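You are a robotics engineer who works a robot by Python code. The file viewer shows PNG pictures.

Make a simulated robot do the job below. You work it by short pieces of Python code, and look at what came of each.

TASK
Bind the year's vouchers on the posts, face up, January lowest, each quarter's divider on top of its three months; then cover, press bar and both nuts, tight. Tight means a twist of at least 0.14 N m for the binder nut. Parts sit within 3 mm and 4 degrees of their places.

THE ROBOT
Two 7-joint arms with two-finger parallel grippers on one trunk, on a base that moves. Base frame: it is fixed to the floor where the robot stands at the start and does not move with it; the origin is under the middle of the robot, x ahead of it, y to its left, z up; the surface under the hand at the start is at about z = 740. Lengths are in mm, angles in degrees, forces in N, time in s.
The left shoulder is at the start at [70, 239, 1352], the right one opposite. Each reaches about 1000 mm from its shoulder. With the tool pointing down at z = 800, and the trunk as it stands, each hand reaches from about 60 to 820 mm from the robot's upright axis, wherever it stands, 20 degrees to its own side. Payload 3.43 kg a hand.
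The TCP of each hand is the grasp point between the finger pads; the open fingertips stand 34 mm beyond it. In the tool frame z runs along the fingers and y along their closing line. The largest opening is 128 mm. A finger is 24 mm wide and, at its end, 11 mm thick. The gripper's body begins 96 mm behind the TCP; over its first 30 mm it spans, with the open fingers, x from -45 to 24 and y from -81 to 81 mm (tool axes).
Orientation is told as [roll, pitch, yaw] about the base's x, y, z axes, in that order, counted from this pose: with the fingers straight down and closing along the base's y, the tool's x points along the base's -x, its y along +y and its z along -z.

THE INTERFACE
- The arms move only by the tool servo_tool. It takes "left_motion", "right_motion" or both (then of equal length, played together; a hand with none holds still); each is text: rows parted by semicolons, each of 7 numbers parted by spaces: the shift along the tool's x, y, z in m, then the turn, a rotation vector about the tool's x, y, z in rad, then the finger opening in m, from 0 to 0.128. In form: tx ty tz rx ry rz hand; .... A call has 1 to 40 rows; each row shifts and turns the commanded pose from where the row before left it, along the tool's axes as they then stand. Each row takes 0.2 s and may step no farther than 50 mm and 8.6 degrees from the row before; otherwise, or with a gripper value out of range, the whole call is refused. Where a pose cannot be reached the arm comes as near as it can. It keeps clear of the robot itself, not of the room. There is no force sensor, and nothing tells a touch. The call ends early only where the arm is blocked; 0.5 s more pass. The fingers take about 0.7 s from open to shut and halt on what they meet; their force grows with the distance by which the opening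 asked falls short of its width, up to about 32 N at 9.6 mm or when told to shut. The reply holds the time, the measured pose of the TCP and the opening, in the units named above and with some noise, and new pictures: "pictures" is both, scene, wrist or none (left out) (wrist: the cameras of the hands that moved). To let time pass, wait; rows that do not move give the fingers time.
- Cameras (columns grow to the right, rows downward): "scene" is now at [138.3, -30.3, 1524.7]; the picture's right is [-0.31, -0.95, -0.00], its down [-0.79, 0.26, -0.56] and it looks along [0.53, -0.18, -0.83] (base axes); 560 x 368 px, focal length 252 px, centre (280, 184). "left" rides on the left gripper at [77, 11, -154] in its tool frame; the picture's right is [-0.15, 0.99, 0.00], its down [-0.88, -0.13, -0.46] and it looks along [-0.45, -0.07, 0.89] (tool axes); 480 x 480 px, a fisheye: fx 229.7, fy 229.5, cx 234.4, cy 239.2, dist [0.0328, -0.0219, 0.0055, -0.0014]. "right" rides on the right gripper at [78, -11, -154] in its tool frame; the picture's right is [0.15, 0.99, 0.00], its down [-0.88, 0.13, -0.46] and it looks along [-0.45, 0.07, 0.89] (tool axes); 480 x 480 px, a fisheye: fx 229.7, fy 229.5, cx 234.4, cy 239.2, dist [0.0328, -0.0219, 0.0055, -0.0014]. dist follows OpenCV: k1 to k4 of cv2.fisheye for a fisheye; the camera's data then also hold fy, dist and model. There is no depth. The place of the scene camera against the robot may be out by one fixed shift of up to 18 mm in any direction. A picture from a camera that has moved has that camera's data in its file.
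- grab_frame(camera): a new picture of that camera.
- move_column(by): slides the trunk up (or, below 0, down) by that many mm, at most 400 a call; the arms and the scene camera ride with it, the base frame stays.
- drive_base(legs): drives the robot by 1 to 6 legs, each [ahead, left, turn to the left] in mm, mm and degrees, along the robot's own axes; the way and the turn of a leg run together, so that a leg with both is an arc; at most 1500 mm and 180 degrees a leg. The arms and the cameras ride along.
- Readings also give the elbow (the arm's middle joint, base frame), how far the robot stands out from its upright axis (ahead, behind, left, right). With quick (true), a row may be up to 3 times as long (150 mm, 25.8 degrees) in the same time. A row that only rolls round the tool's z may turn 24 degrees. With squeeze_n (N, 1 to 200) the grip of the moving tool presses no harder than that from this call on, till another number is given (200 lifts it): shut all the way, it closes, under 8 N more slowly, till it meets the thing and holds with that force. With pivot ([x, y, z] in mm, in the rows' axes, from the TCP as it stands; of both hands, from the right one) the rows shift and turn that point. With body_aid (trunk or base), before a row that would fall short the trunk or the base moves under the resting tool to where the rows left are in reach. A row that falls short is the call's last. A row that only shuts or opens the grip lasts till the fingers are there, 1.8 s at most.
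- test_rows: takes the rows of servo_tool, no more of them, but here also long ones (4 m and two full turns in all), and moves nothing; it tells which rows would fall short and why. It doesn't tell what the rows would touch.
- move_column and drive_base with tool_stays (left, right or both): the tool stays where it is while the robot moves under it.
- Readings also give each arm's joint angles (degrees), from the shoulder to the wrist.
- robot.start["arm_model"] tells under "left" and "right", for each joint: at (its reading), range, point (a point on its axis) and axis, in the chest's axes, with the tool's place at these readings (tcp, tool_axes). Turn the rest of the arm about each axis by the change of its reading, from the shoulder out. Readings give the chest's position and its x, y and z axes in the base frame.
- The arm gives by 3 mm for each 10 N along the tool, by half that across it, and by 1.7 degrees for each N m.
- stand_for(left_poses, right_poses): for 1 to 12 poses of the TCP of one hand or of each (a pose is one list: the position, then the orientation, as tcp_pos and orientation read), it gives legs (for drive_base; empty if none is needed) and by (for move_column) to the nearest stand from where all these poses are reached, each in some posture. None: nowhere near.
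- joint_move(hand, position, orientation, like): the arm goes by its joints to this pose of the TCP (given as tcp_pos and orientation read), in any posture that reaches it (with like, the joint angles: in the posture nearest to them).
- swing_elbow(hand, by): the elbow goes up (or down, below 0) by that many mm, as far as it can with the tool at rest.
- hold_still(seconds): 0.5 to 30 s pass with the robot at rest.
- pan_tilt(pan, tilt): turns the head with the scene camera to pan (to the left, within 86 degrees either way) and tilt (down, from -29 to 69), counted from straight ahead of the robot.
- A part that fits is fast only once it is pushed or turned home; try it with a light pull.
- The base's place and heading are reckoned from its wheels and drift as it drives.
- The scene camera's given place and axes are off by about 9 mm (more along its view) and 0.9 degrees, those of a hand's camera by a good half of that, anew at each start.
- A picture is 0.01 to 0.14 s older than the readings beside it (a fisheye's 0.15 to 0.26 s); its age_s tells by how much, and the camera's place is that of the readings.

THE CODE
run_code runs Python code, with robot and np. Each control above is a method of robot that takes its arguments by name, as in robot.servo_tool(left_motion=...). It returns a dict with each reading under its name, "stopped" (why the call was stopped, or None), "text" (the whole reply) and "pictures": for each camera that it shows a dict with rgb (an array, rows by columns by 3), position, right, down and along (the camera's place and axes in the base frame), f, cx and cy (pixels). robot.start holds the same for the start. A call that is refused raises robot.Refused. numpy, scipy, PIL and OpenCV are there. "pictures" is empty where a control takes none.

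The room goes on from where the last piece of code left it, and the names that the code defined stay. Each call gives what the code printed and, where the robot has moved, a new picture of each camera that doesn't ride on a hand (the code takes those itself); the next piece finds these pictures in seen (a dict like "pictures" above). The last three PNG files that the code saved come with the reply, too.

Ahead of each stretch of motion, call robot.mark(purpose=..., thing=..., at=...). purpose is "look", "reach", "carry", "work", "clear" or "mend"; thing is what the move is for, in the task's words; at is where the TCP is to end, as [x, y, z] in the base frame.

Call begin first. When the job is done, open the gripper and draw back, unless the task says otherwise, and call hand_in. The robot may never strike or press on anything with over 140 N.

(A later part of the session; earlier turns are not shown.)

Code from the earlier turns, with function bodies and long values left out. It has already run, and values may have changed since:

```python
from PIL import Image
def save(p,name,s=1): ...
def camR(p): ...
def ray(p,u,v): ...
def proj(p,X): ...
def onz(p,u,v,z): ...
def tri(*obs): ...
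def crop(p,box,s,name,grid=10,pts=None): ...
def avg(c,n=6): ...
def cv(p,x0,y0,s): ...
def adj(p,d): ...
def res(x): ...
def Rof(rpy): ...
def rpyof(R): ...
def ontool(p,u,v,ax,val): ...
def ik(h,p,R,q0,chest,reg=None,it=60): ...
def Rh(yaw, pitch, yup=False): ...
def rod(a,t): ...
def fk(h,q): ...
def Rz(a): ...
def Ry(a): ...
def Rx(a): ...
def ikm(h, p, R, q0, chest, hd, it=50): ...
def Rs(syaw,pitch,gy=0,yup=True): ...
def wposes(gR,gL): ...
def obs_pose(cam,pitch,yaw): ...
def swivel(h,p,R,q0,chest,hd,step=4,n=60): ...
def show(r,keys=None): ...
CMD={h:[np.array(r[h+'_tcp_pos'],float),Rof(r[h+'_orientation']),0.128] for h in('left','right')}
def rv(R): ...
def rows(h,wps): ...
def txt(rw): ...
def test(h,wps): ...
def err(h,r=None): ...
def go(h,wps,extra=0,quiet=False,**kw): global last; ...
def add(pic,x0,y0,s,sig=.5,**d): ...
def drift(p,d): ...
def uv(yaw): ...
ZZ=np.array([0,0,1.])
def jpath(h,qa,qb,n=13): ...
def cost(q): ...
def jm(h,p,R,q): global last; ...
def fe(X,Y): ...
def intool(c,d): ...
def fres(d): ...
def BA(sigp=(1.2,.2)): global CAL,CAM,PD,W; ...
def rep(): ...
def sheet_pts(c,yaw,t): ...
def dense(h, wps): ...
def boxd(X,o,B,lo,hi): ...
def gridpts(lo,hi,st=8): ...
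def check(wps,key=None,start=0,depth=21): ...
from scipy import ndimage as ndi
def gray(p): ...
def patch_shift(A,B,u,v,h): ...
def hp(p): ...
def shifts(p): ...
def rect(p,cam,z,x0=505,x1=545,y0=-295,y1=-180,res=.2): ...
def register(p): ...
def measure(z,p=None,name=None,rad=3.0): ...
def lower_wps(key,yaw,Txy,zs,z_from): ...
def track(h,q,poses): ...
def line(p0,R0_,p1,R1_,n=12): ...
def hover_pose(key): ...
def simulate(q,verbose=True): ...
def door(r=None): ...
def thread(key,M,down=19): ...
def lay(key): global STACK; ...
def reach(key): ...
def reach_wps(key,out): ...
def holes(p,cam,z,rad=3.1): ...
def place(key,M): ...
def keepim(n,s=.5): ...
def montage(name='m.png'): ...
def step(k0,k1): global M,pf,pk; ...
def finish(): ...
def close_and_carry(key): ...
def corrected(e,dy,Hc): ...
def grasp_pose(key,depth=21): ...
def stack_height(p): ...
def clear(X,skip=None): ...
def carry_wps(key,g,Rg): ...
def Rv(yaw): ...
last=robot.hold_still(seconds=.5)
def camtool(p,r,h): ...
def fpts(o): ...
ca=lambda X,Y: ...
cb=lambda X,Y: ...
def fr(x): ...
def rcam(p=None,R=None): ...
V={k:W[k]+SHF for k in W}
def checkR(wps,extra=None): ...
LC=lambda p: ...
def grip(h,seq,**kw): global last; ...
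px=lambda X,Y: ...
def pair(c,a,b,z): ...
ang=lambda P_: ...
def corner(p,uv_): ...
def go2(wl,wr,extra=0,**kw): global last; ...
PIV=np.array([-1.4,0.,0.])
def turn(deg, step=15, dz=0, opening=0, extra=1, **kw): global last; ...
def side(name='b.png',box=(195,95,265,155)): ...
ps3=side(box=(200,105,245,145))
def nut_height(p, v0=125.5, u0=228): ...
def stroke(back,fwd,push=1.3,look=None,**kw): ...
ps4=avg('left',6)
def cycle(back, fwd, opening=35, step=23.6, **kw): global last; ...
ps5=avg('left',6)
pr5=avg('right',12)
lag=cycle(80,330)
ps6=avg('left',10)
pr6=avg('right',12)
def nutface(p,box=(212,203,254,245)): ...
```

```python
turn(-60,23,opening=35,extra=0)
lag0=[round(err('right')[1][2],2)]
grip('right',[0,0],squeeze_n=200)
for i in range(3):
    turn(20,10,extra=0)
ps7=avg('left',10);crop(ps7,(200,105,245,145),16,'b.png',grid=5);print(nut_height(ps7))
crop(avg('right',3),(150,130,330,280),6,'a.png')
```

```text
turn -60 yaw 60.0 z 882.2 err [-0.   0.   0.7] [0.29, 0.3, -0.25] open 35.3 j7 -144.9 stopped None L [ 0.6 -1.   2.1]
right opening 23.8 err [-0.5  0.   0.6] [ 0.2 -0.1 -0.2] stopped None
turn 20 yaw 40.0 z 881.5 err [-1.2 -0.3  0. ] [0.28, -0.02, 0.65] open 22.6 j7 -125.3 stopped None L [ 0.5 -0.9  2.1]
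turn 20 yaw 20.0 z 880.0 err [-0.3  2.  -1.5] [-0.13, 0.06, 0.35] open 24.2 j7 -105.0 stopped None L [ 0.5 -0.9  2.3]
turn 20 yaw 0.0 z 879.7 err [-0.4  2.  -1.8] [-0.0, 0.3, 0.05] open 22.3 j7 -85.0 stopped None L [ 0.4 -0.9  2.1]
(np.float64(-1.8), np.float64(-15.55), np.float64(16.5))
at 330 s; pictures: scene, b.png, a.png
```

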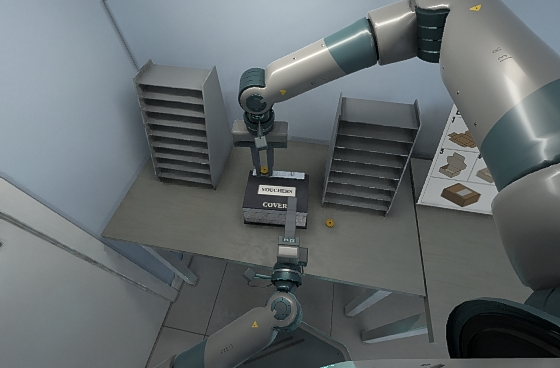

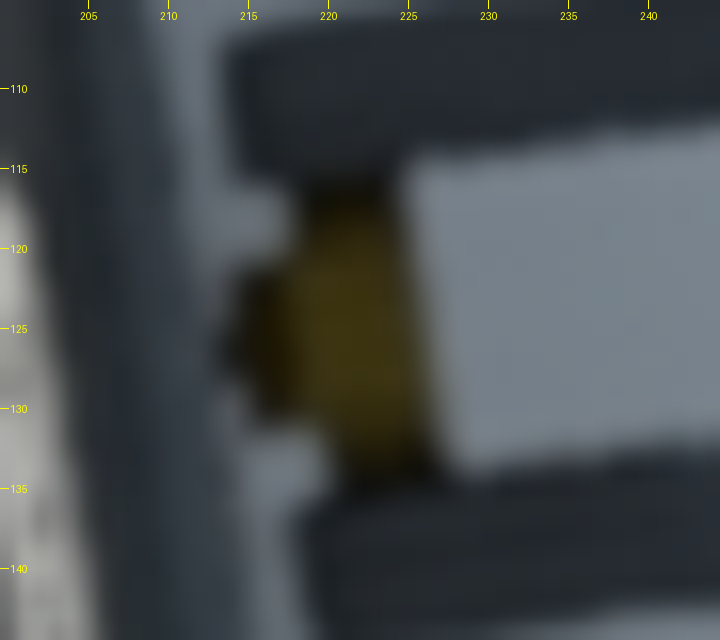

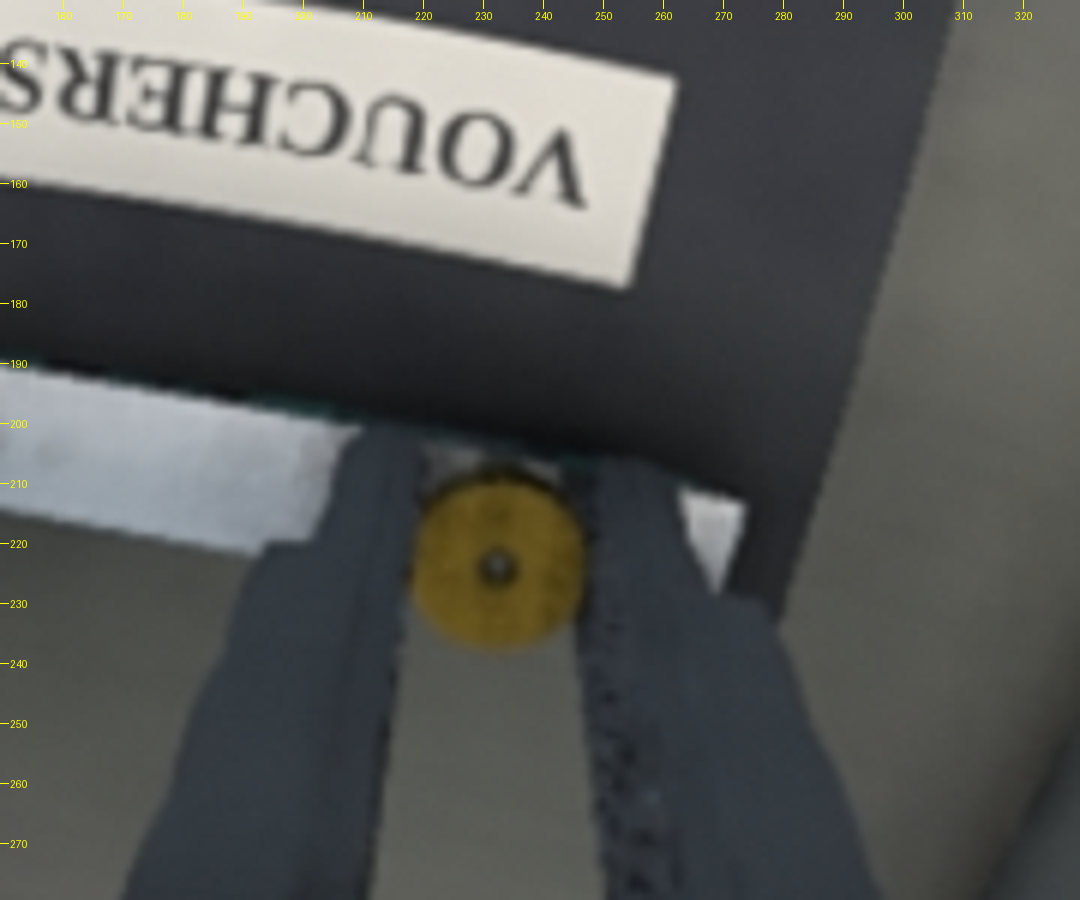

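```python
p,R,_=CMD['right'];POSTL=(p+R@PIV)[:2];print('left post in command space',POSTL)
robot.mark(purpose='clear',thing='binder nut',at=list((p+ZZ*26).round()))
grip('right',[38])
nB=V['nB']+[.3,-.5,0];YN=78
wp=[(p+ZZ*28,None,42,16,10),([470,-330,910],Rv(45),46,34,30),(np.r_[nB[:2]+[3,8],880],Rv(70),46,32,20),(np.r_[nB[:2],803],Rv(YN),46,26)]
checkR(wp+[(np.r_[nB[:2],777.5],)]);t_=test('right',wp+[(np.r_[nB[:2],777.5],)])
if 'every row' in t_['text']:
    robot.mark(purpose='reach',thing='binder nut',at=list(np.r_[nB[:2],777.5].round()))
    go('right',wp,extra=3)
    P26={c:avg(c,6) for c in('left','right')}
    crop(P26['right'],(180,150,300,270),8,'a.png',pts=proj(rcam(),[nB]))
    crop(P26['left'],(195,90,245,230),8,'b.png',grid=5)
```

```text
left post in command space [ 524.4 -200.8]
right opening 38.4 err [-1.  -0.1  0.9] [ 0.1 -0.1 -0. ] stopped None
15 rows; closest: [('table', (2.5, 15)), ('pLt', (6.4, 1)), ('shelfR0', (15.3, 15)), ('lefthand', (16.1, 7)), ('wallR2+1', (17.9, 15)), ('pRt', (19.0, 4))]
15 rows: every row is in reach
right 18 rows t 334.7 stopped None pos [417.9, -396.1, 802.6] err [-1.7  2.4 -0.4] [ 0.1 -0.1 -0. ] open 46.7 q [87.3, 48.9, -127.6, 127.3, -118.4, 60.7, -149.5] elb [476.9, -676.7, 1216.4]
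at 335 s; pictures: scene, a.png, b.png
```

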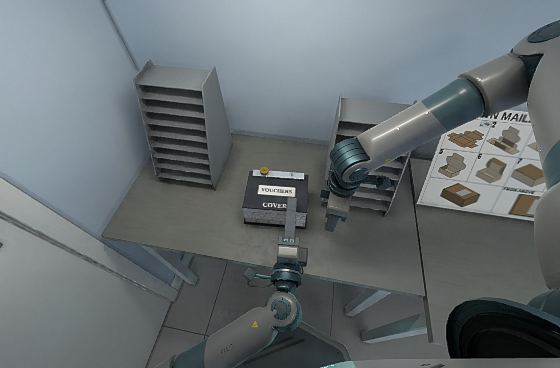

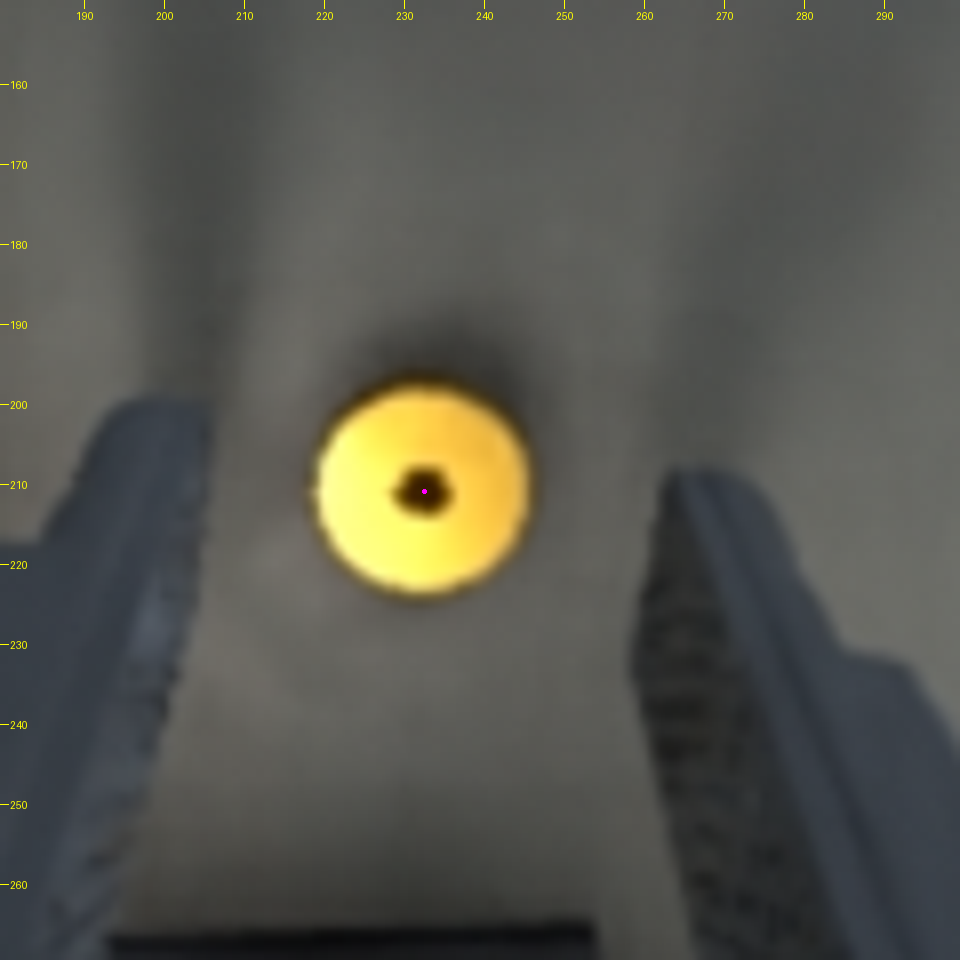

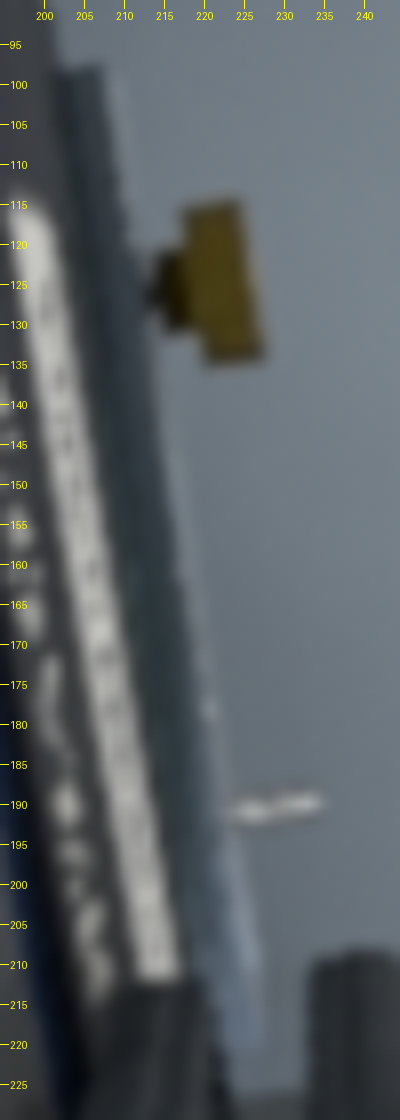

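```python
n2=onz(rcam(),232.3,210.8,753.3);print(n2);g=np.r_[n2[:2],777.5]+CMD['right'][1][:,0]*(-.3)
robot.mark(purpose='reach',thing='binder nut',at=list(g.round()))
go('right',[(g+ZZ*5,None,46,12),(g,None,46,5)],quiet=True)
r=grip('right',[32,0,0])
if r['right_opening']<21:raise RuntimeError('no nut')
POSTR=POSTL+[-3,-80];xT=CMD['right'][1][:,0];stopN=np.r_[POSTR,900]+xT*33
wr=[(g+ZZ*15,None,0,12),([440,-385,890],None,0,35,30),(stopN,None,0,28)]
checkR(wr,gridpts([-12,-12,24],[12,12,37],6));t_=test('right',wr+[(np.r_[POSTR,884],)])
robot.mark(purpose='carry',thing='binder nut',at=list(np.r_[POSTR,884].round()))
if 'every row' in t_['text']:
    go('right',wr,extra=3)
    P27={c:avg(c,6) for c in('left','right')}
    crop(P27['right'],(190,190,280,280),11,'a.png',pts=proj(rcam(),[np.r_[POSTR,856.5],np.r_[POSTR,843],CMD['right'][0]-ZZ*24]))
    crop(P27['left'],(205,170,275,240),10,'b.png',grid=5)
```

```text
[ 419.9 -398.4  753.3]
right opening 22.3 err [-0.7  0.7 -0.1] [ 0.2 -0.  -0. ] stopped None
8 rows; closest: [('table', (11.3, 1)), ('wallR6+1', (15.7, 7)), ('wallR7+1', (19.0, 7)), ('pRt', (19.2, 8)), ('wallR5+1', (22.8, 6)), ('wallR2+1', (23.2, 1))]
9 rows: every row is in reach
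right 11 rows t 339.2 stopped None pos [512.3, -312.6, 899.4] err [-2.3  0.5 -0.6] [ 0.2 -0.  -0. ] open 22.3 q [97.8, 40.7, -120.0, 113.5, -94.8, 64.7, -163.8] elb [497.5, -618.1, 1281.0]
at 339 s; pictures: scene, a.png, b.png
```

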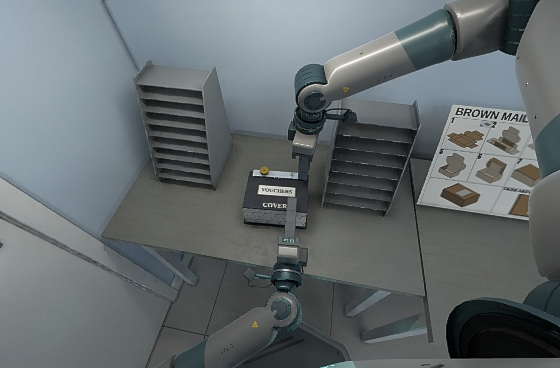

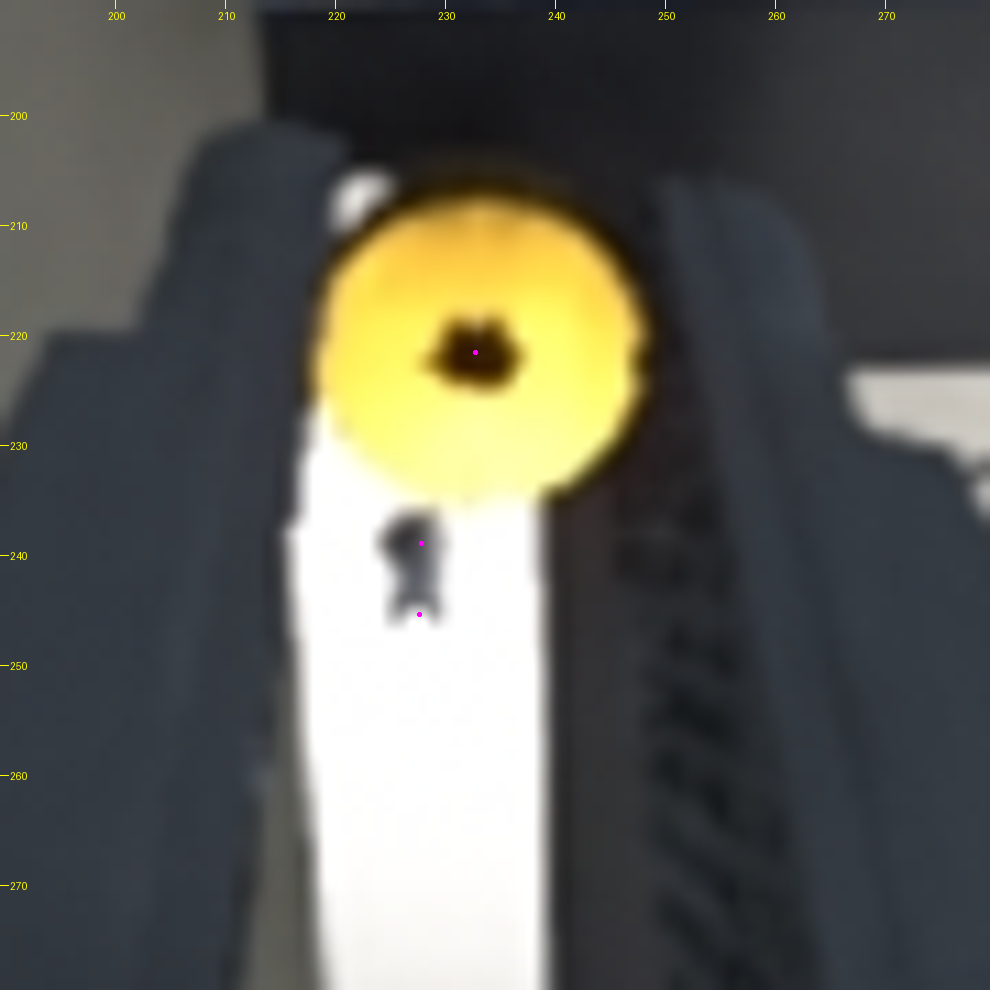

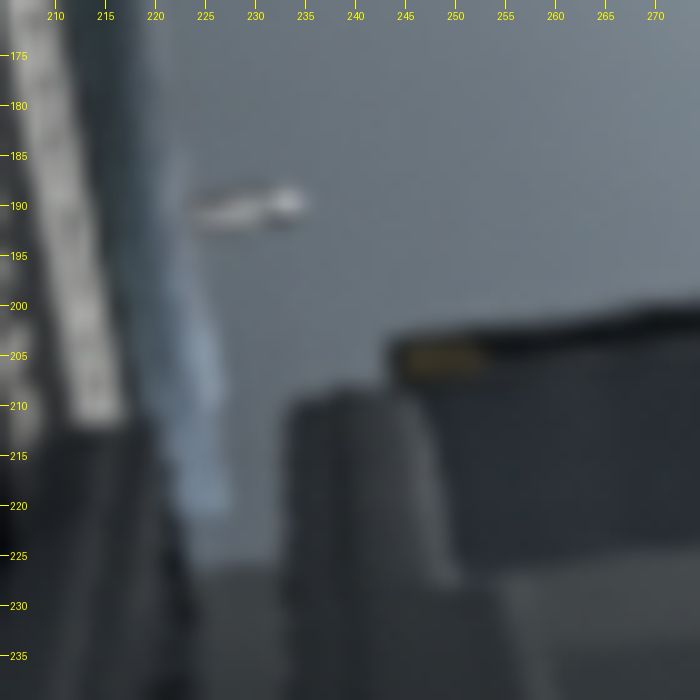

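```python
c27=rcam();zT=CMD['right'][0][2]
tip=onz(c27,227.25,246.0,zT-43.5);nh=onz(c27,232.85,221.5,zT-24.0);PIV=(nh-CMD['right'][0])@CMD['right'][1];PIV[2]=0
print(tip,nh,PIV,POSTR)
e=tip-nh;e[2]=0;q=CMD['right'][0]+e
go('right',[(q-e/np.linalg.norm(e)*4,None,0,12),(q,None,0,4)],extra=3)
P28={c:avg(c,6) for c in('left','right')}
crop(P28['left'],(212,165,262,215),16,'b.png',grid=5)
lab=corner(P27['right'],(266.5,223.0));X=onz(c27,*lab,835);print(lab,X,onz(rcam(),*corner(P28['right'],proj(rcam(),X)),835))
crop(P28['right'],(190,160,310,280),8,'a.png',pts=proj(rcam(),[X]))
```

```text
[ 521.9 -280.1  856.5] [ 514.5 -313.1  876. ] [0.  0.1 0. ] [ 521.4 -280.8]
right 7 rows t 340.7 stopped None pos [521.1, -280.4, 900.4] err [-0.8 -0.3  0.4] [ 0.2 -0.  -0. ] open 22.3 q [96.9, 36.6, -118.4, 109.5, -93.1, 65.1, -163.9] elb [506.9, -586.4, 1283.3]
[266.1 224.4] [ 481.8 -290.6  835. ] [ 484.8 -291.3  835. ]
at 341 s; pictures: scene, b.png, a.png
```

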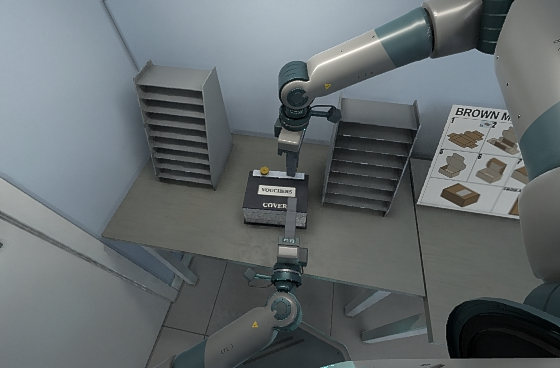

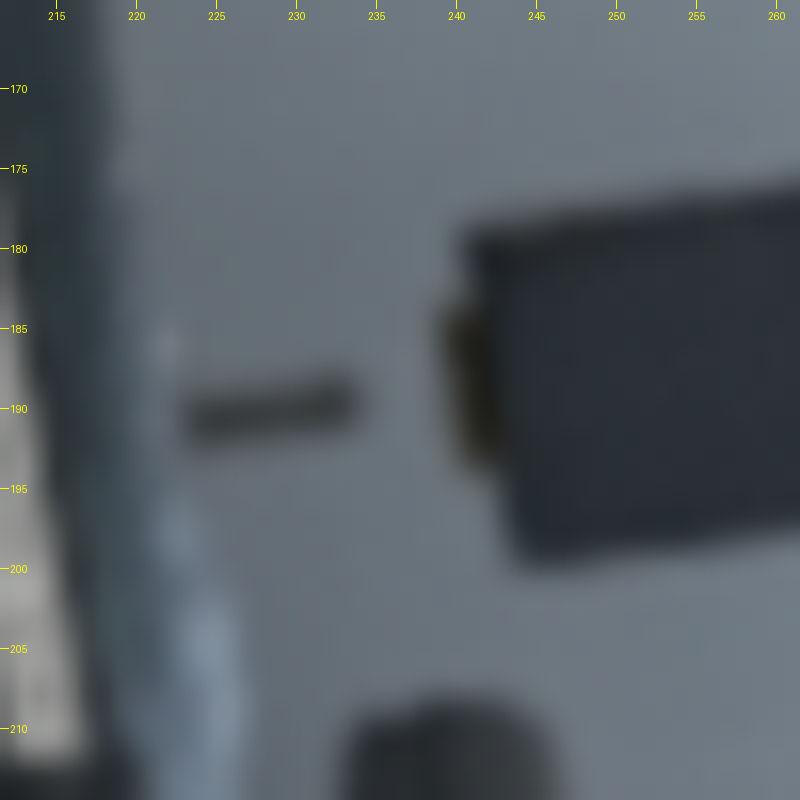

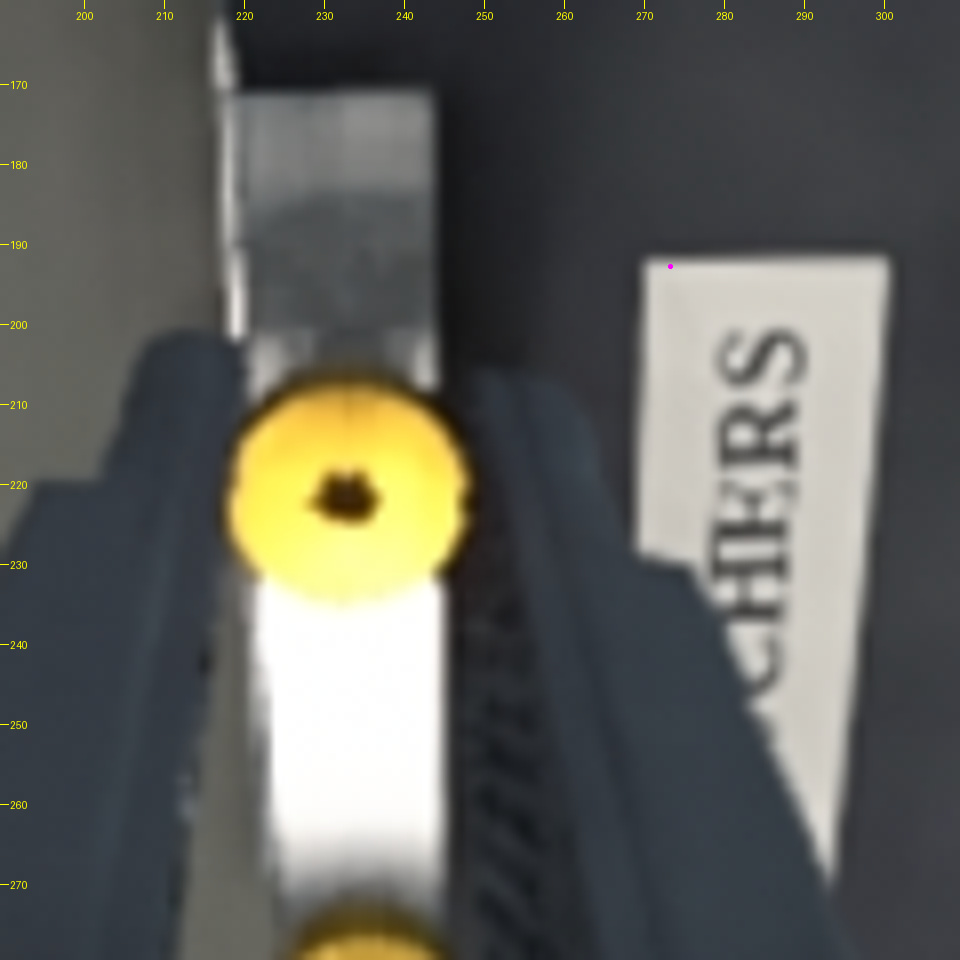

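```python
def edge_u(p,v,u0,u1):
    G=gray(p)[v-1:v+2].mean(0);us=np.arange(u0,u1,.05);pr=np.interp(us,np.arange(len(G)),G);lo,hi=pr[-1],pr[0];return us[np.argmin(np.abs(pr-(lo+hi)/2))]
c28=rcam()
for p_,c_,vs,ur in((P27['right'],c27,(245,255,265,272),(234,242)),(P28['right'],c28,(238,245,252,260),(241,249))):
    print([np.round(onz(c_,edge_u(p_,v,*ur),v,843)[:2],2).tolist() for v in vs])
for p_,c_,vs,ur in((P28['right'],c28,(175,180,195),(240,247)),):
    print([np.round(onz(c_,edge_u(p_,v,*ur),v,843)[:2],2).tolist() for v in vs])
print(CMD['right'][0])
```

```text
[[510.75, -273.1], [511.21, -261.23], [511.86, -248.74], [512.28, -239.56]]
[[511.69, -247.69], [512.06, -239.71], [512.34, -231.45], [512.68, -221.65]]
[[510.03, -311.12], [510.22, -306.48], [510.54, -292.26]]
[ 521.9 -280.1  900. ]
at 341 s; pictures: none, as the robot has not moved
```

```python
q=CMD['right'][0]+[0,-.2,0]
go('right',[(q-ZZ*14,None,0,3.5),(q-ZZ*19,None,0,2.5)],extra=2)
P29={c:avg(c,6) for c in('left','right')}
crop(P29['left'],(212,165,262,215),14,'b.png',grid=5);crop(P29['right'],(190,180,290,260),8,'a.png')
```

```text
right 9 rows t 342.6 stopped None pos [520.5, -278.7, 885.2] err [-1.4  1.6  4.2] [ 0.1 -0.  -0. ] open 22.3 q [95.8, 36.0, -119.6, 108.5, -94.0, 63.6, -163.9] elb [506.2, -579.2, 1273.9]
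at 343 s; pictures: scene, b.png, a.png
```

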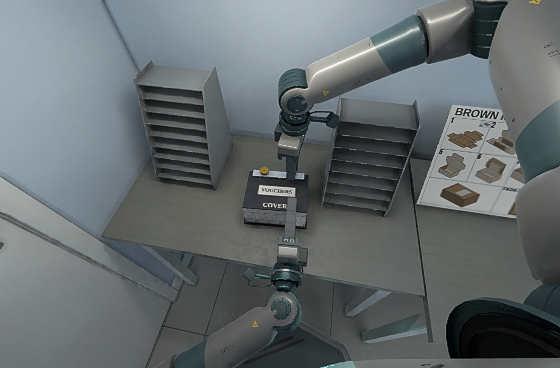

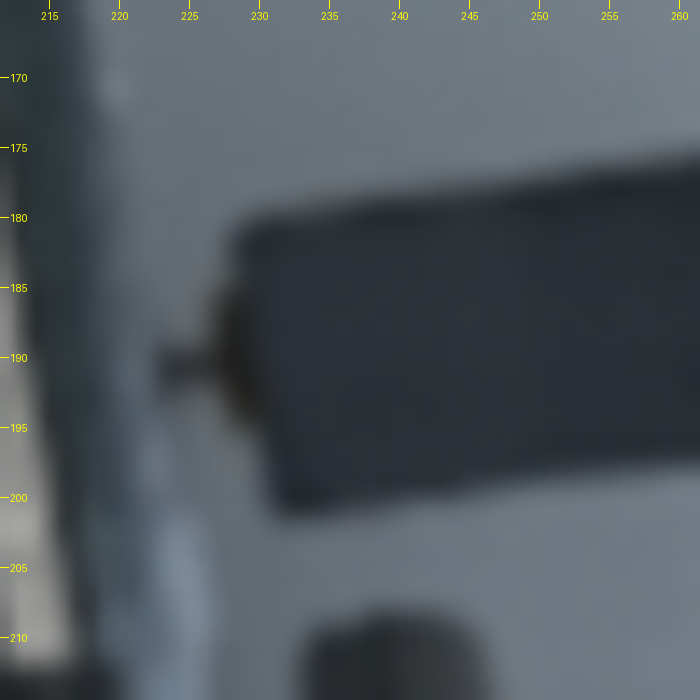

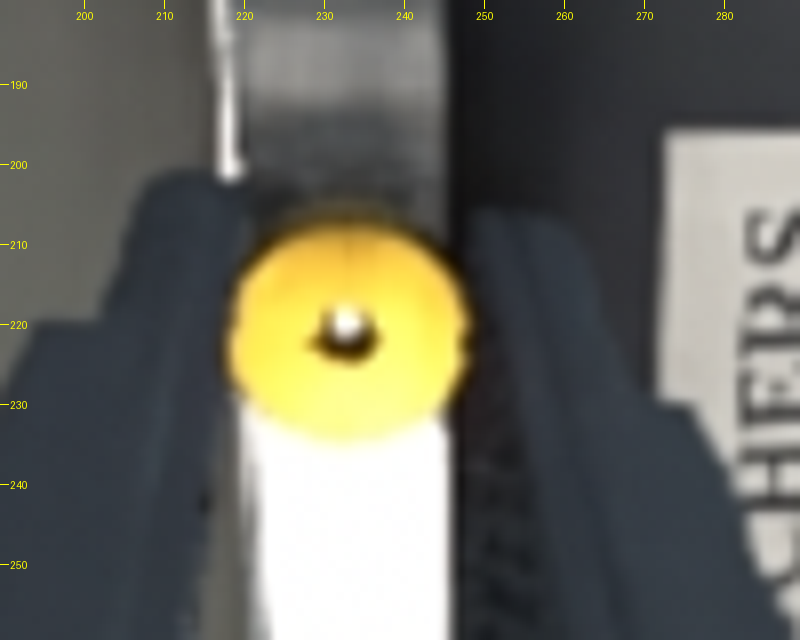

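```python
p=CMD['right'][0];checkR([(p,Rv(y)) for y in(0,-80,-160,-230)])
robot.mark(purpose='work',thing='binder nut',at=list(p.round()))
turn(308,22,dz=.8,extra=0);TOT=308
grip('right',[35]);turn(-230,23,opening=35,extra=1)
ps8=avg('left',8);crop(ps8,(212,165,262,215),14,'b.png',grid=5)
print(nut_height(ps8,v0=190,u0=238))
```

```text
42 rows; closest: [('pRt', (0.0, 1)), ('stack', (10.8, 1)), ('wallR7+1', (19.5, 42)), ('shelfR7', (25.9, 42)), ('wallR5+1', (26.5, 29)), ('wallR6+1', (27.5, 42))]
turn 308 yaw 130.0 z 884.5 err [-2.7  1.3  2.7] [0.14, -0.01, 0.2] open 22.3 j7 143.1 stopped None L [ 0.4 -1.2  2.2]
right opening 35.2 err [-2.2  0.7 -0.4] [0.2 0.1 0.1] stopped None
turn -230 yaw 0.0 z 882.7 err [-2.   1.2  0.9] [0.1, 0.1, -0.0] open 35.2 j7 -86.1 stopped None L [ 0.7 -1.3  2.1]
(np.float64(-0.2), np.float64(-17.65), np.float64(20.94))
at 349 s; pictures: scene, b.png
```

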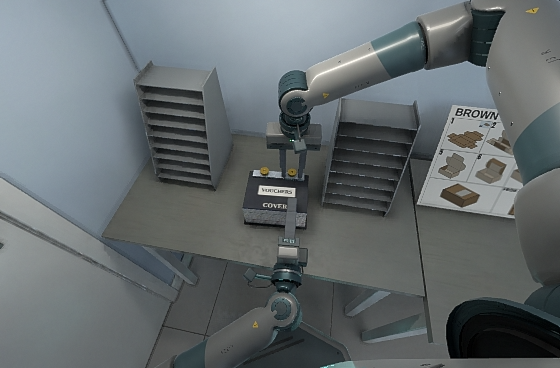

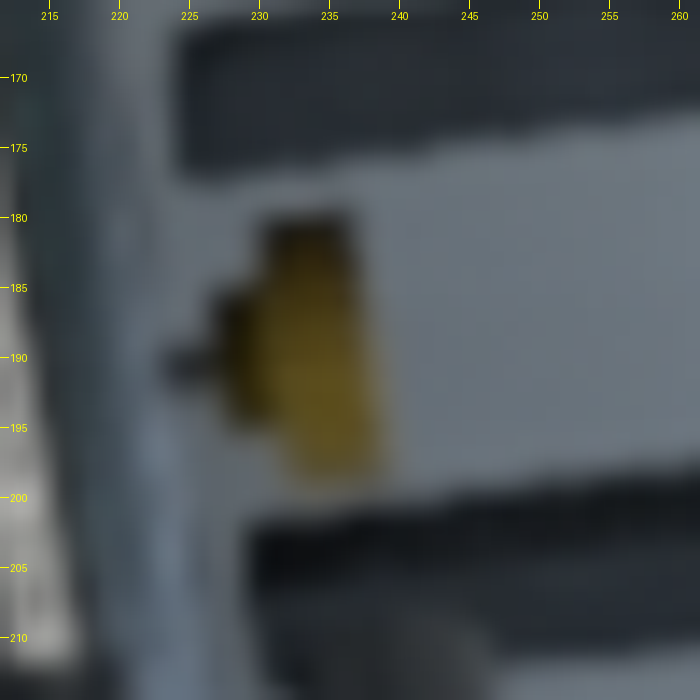

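```python
lag=cycle(78,308);TOT+=308
for i in range(2):
    if lag>.45:break
    lag=cycle(308,308);TOT+=308
grip('right',[35]);turn(-230,23,opening=35,extra=1)
ps9=avg('left',8);crop(ps9,(212,165,262,215),14,'b.png',grid=5)
print(TOT,nut_height(ps9,v0=190,u0=238))
```

```text
t 354.8 yaw 130.0 err [-0.8  1.6 -0.7] twist lag -0.0 open 22.2 j7 143.2 stopped None L [ 0.8 -1.4  2.1]
t 362.2 yaw 130.0 err [-1.7  1.   0. ] twist lag -0.1 open 22.2 j7 143.4 stopped None L [ 0.7 -1.3  2.1]
t 369.6 yaw 130.0 err [-1.8  1.2  0.3] twist lag -0.1 open 22.2 j7 143.3 stopped None L [ 0.6 -1.3  2. ]
right opening 35.2 err [-1.3  1.1  0.5] [ 0.1 -0.2 -0.2] stopped None
turn -230 yaw 0.0 z 881.2 err [-2.7 -0.  -0.6] [0.1, 0.2, -0.2] open 35.2 j7 -85.7 stopped None L [ 0.7 -1.3  2.2]
1232 (np.float64(-2.15), np.float64(-17.45), np.float64(18.36))
at 373 s; pictures: scene, b.png
```

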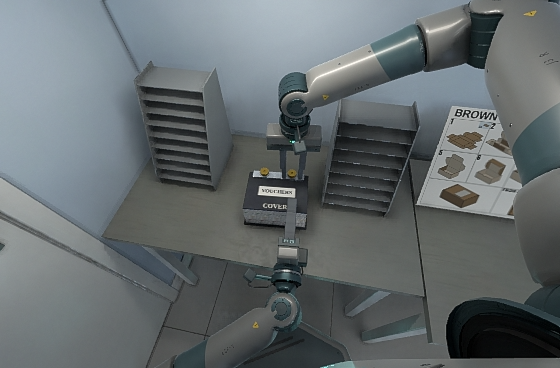

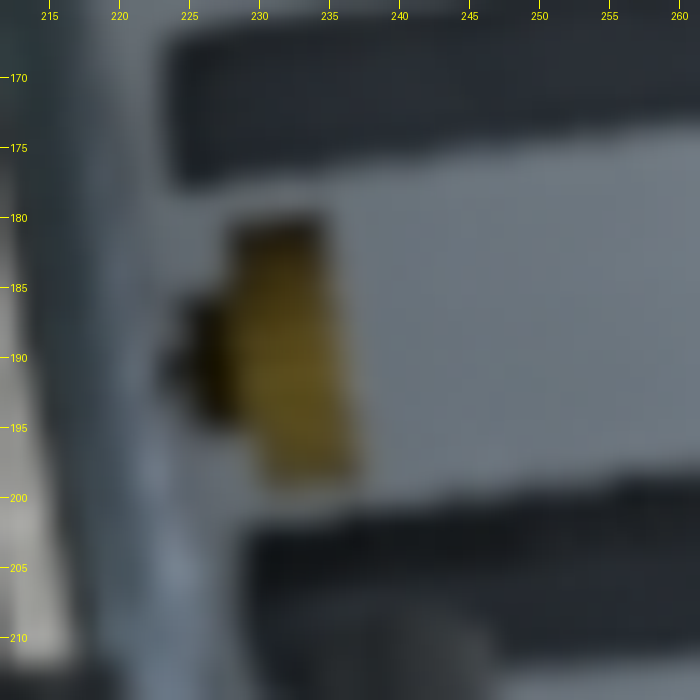

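```python
lag=cycle(78,158);TOT+=158;o0=last['right_opening'];hits=int(lag>.3)
for i in range(6):
    if hits>=2:break
    r=turn(25,12.5,extra=0);TOT+=25;lag=err('right')[1][2]
    if lag>.3 or abs(r['right_opening']-o0)>.8:hits+=1
print(TOT,hits)
ps10=avg('left',8);crop(ps10,(212,165,262,215),14,'b.png',grid=5)
```

```text
t 376.8 yaw -80.0 err [-0.9  2.6  0.7] twist lag -0.1 open 22.1 j7 -6.1 stopped None L [ 0.5 -1.   2.1]
turn 25 yaw -105.0 z 882.5 err [-0.9  2.   0.7] [0.26, -0.17, 0.5] open 22.3 j7 18.6 stopped None L [ 0.6 -1.1  2.1]
turn 25 yaw -130.0 z 881.7 err [-1.3  0.3 -0.1] [0.23, -0.19, -0.0] open 23.7 j7 44.0 stopped None L [ 0.7 -1.3  2. ]
1440 2
at 379 s; pictures: scene, b.png
```

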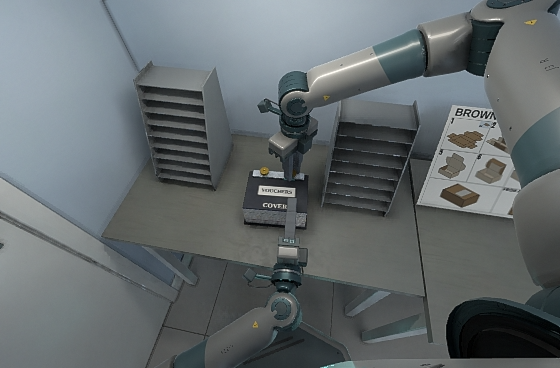

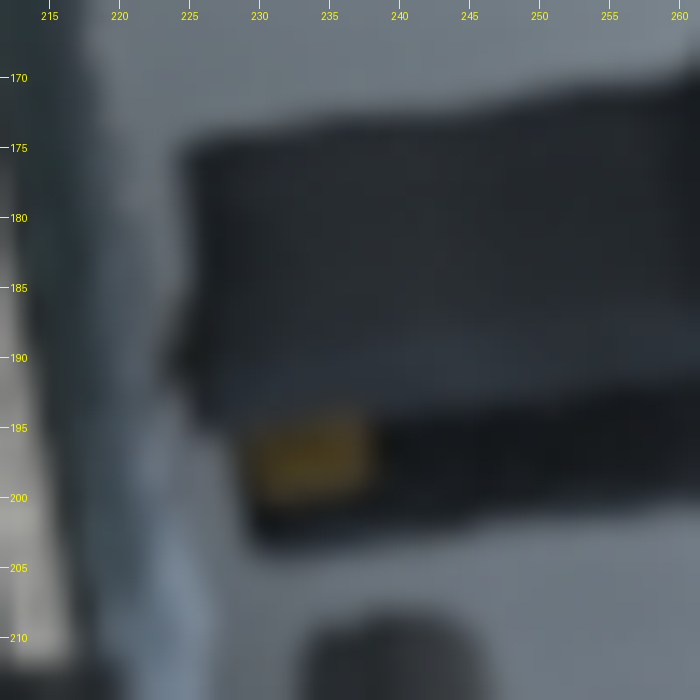

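```python
turn(22,11,extra=0);turn(11,11,extra=0)
crop(avg('right',3),(150,130,330,280),6,'a.png')
```

```text
turn 22 yaw -152.0 z 881.8 err [-0.8  0.5  0. ] [0.32, -0.17, 0.6] open 22.5 j7 65.1 stopped None L [ 0.7 -1.2  2. ]
turn 11 yaw -163.0 z 881.8 err [-1.5  0.2  0. ] [0.35, -0.1, 0.4] open 23.6 j7 76.5 stopped None L [ 0.7 -1.2  2.3]
at 380 s; pictures: scene, a.png
```

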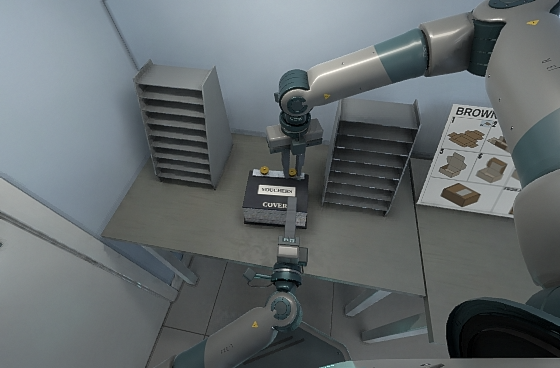

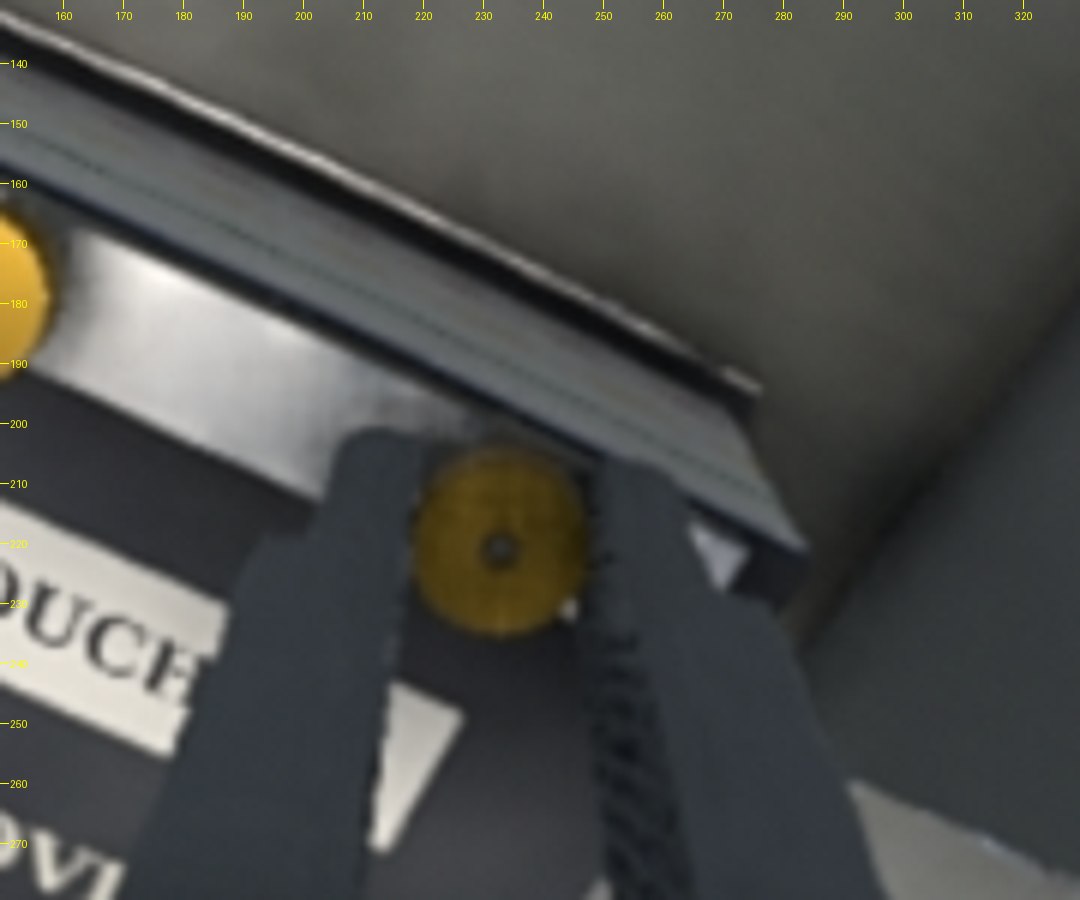

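```python
for h in ('left','right'):
    print(h, np.round(CMD[h][0],1), np.round(CMD[h][1],3).tolist(), CMD[h][2])
p=robot.grab_frame(camera='scene')
print(p['text'][:1500])
save(p['pictures']['scene'],'s.png',2)
```

```text
left [ 398. -281.  847.] [[0.032, 0.0, 0.999], [0.999, 0.0, -0.032], [0.0, 1.0, 0.0]] 0.011
right [ 521.8 -280.3  881.8] [[0.956, 0.292, 0.0], [0.292, -0.956, 0.0], [0.0, 0.0, -1.0]] 0.0
taken
at 380 s; pictures: s.png
```

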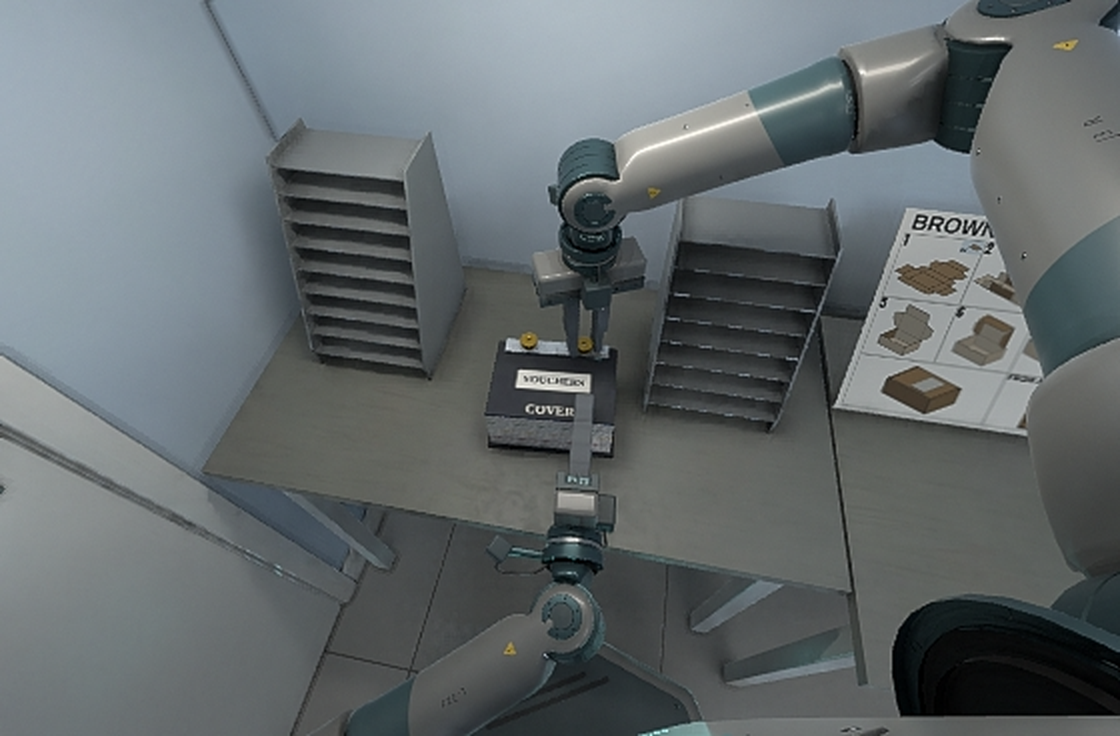

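```python
oR=CMD['right'][2]
CMD['right'][2]=0.040
wr=[(np.array([521.8,-280.3,925.]),None,40,22,15),(np.array([495.,-255.,990.]),None,70,40,0)]
wl=[(np.array([398.,-281.,858.]),None,11,8,5),(np.array([300.,-268.,900.]),None,60,30,0)]
checkR(wr); test('right',wr); test('left',wl)
pos,Rr,oo=dense('left',wl)
for a,b in zip(pos,oo): print(np.round(a,1),round(b,1))
CMD['right'][2]=oR
p=robot.grab_frame(camera='left')['pictures']['left']; save(p,'l.png',2)
```

```text
4 rows; closest: [('pRt', (12.1, 1)), ('stack', (32.7, 1)), ('wallR6+1', (42.9, 1)), ('pLt', (45.8, 1)), ('wallR7+1', (47.3, 1)), ('wallR5+1', (49.2, 1))]
4 rows: every row is in reach
5 rows: every row is in reach
[ 397.8 -281.   854.8] 11.0
[ 381.4 -278.8  865.1] 19.3
[ 354.3 -275.2  876.7] 32.9
[ 327.1 -271.6  888.4] 46.4
[ 300. -268.  900.] 60.0
at 380 s; pictures: scene, l.png
```

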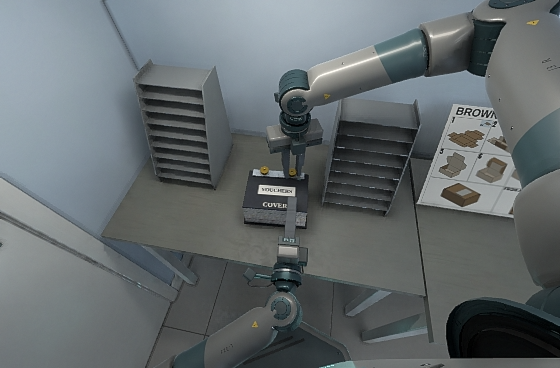

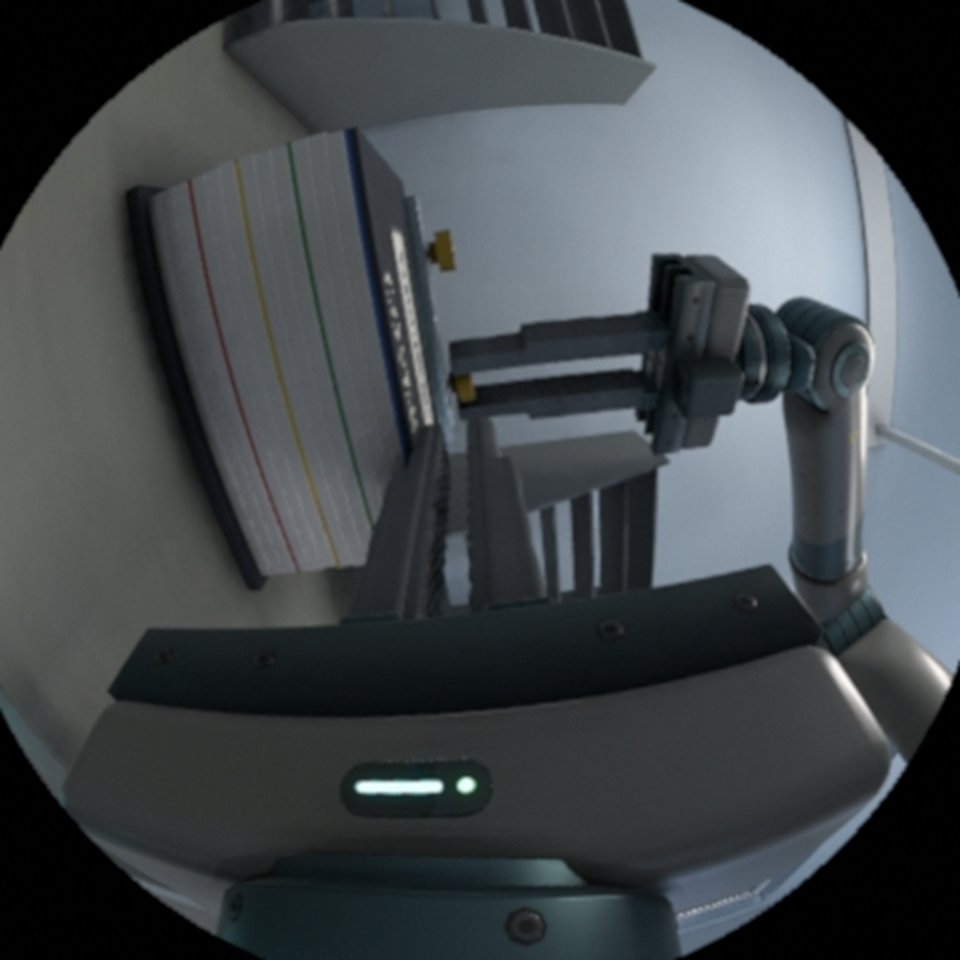

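```python
robot.mark(purpose='clear',thing='binder nut',at=[495,-255,990])
grip('right',[40])
go2(wl,wr)
print(last['text'][:1200])
for c in ('left','right'):
    p=robot.grab_frame(camera=c)['pictures'][c]; save(p,c+'.png',2)
p=robot.grab_frame(camera='scene')['pictures']['scene']; crop(p,(220,140,340,250),8,'sc.png')
```

```text
right opening 39.7 err [-1.2 -0.2 -0.5] [ 0.2 -0.   0. ] stopped None
5 rows; stopped None L [-0.8 -0.5 -1. ] [-0.1  0.4 -0.2] R [-2.   0.3 -1. ] [ 0.1  0.  -0. ] 70.0 [98.8, 36.5, -106.2, 114.3, -88.1, 77.1, 81.5]
time: 383.4
left_tcp_pos: [299.2, -268.5, 899.0]
left_orientation: [89.6, -0.1, -92.0]
left_opening: 60.2
left_joint angles: [2.8, 15.8, -81.2, 122.3, -74.7, -60.8, -19.5]
left_elbow: [-100.5, 26.7, 834.5]
right_tcp_pos: [493.0, -254.7, 989.0]
right_orientation: [-0.1, 0.0, -163.0]
right_opening: 70.0
right_joint angles: [98.8, 36.5, -106.2, 114.3, -88.1, 77.1, 81.5]
right_elbow: [506.7, -585.4, 1302.1]
left joints allow a turn about the tool's z of: [160.0, -200.0]
right joints allow a turn about the tool's z of: [90.0, -250.0]
trunk travel left (down, up): [-734.0, 206.0]
robot x, y, heading: [-69.1, -308.9, 21.7]
stands out: [642.0, 299.0, 396.0, 547.0]
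chest position: [-63.9, -308.6, 1254.9]
chest axes: [[0.9283, 0.3718, -0.0028], [-0.3718, 0.9283, 0.0008], [0.0028, 0.0003, 1.0]]
head pan, tilt: [-18.3, 55.8]
at 383 s; pictures: scene, left.png, right.png, sc.png
```

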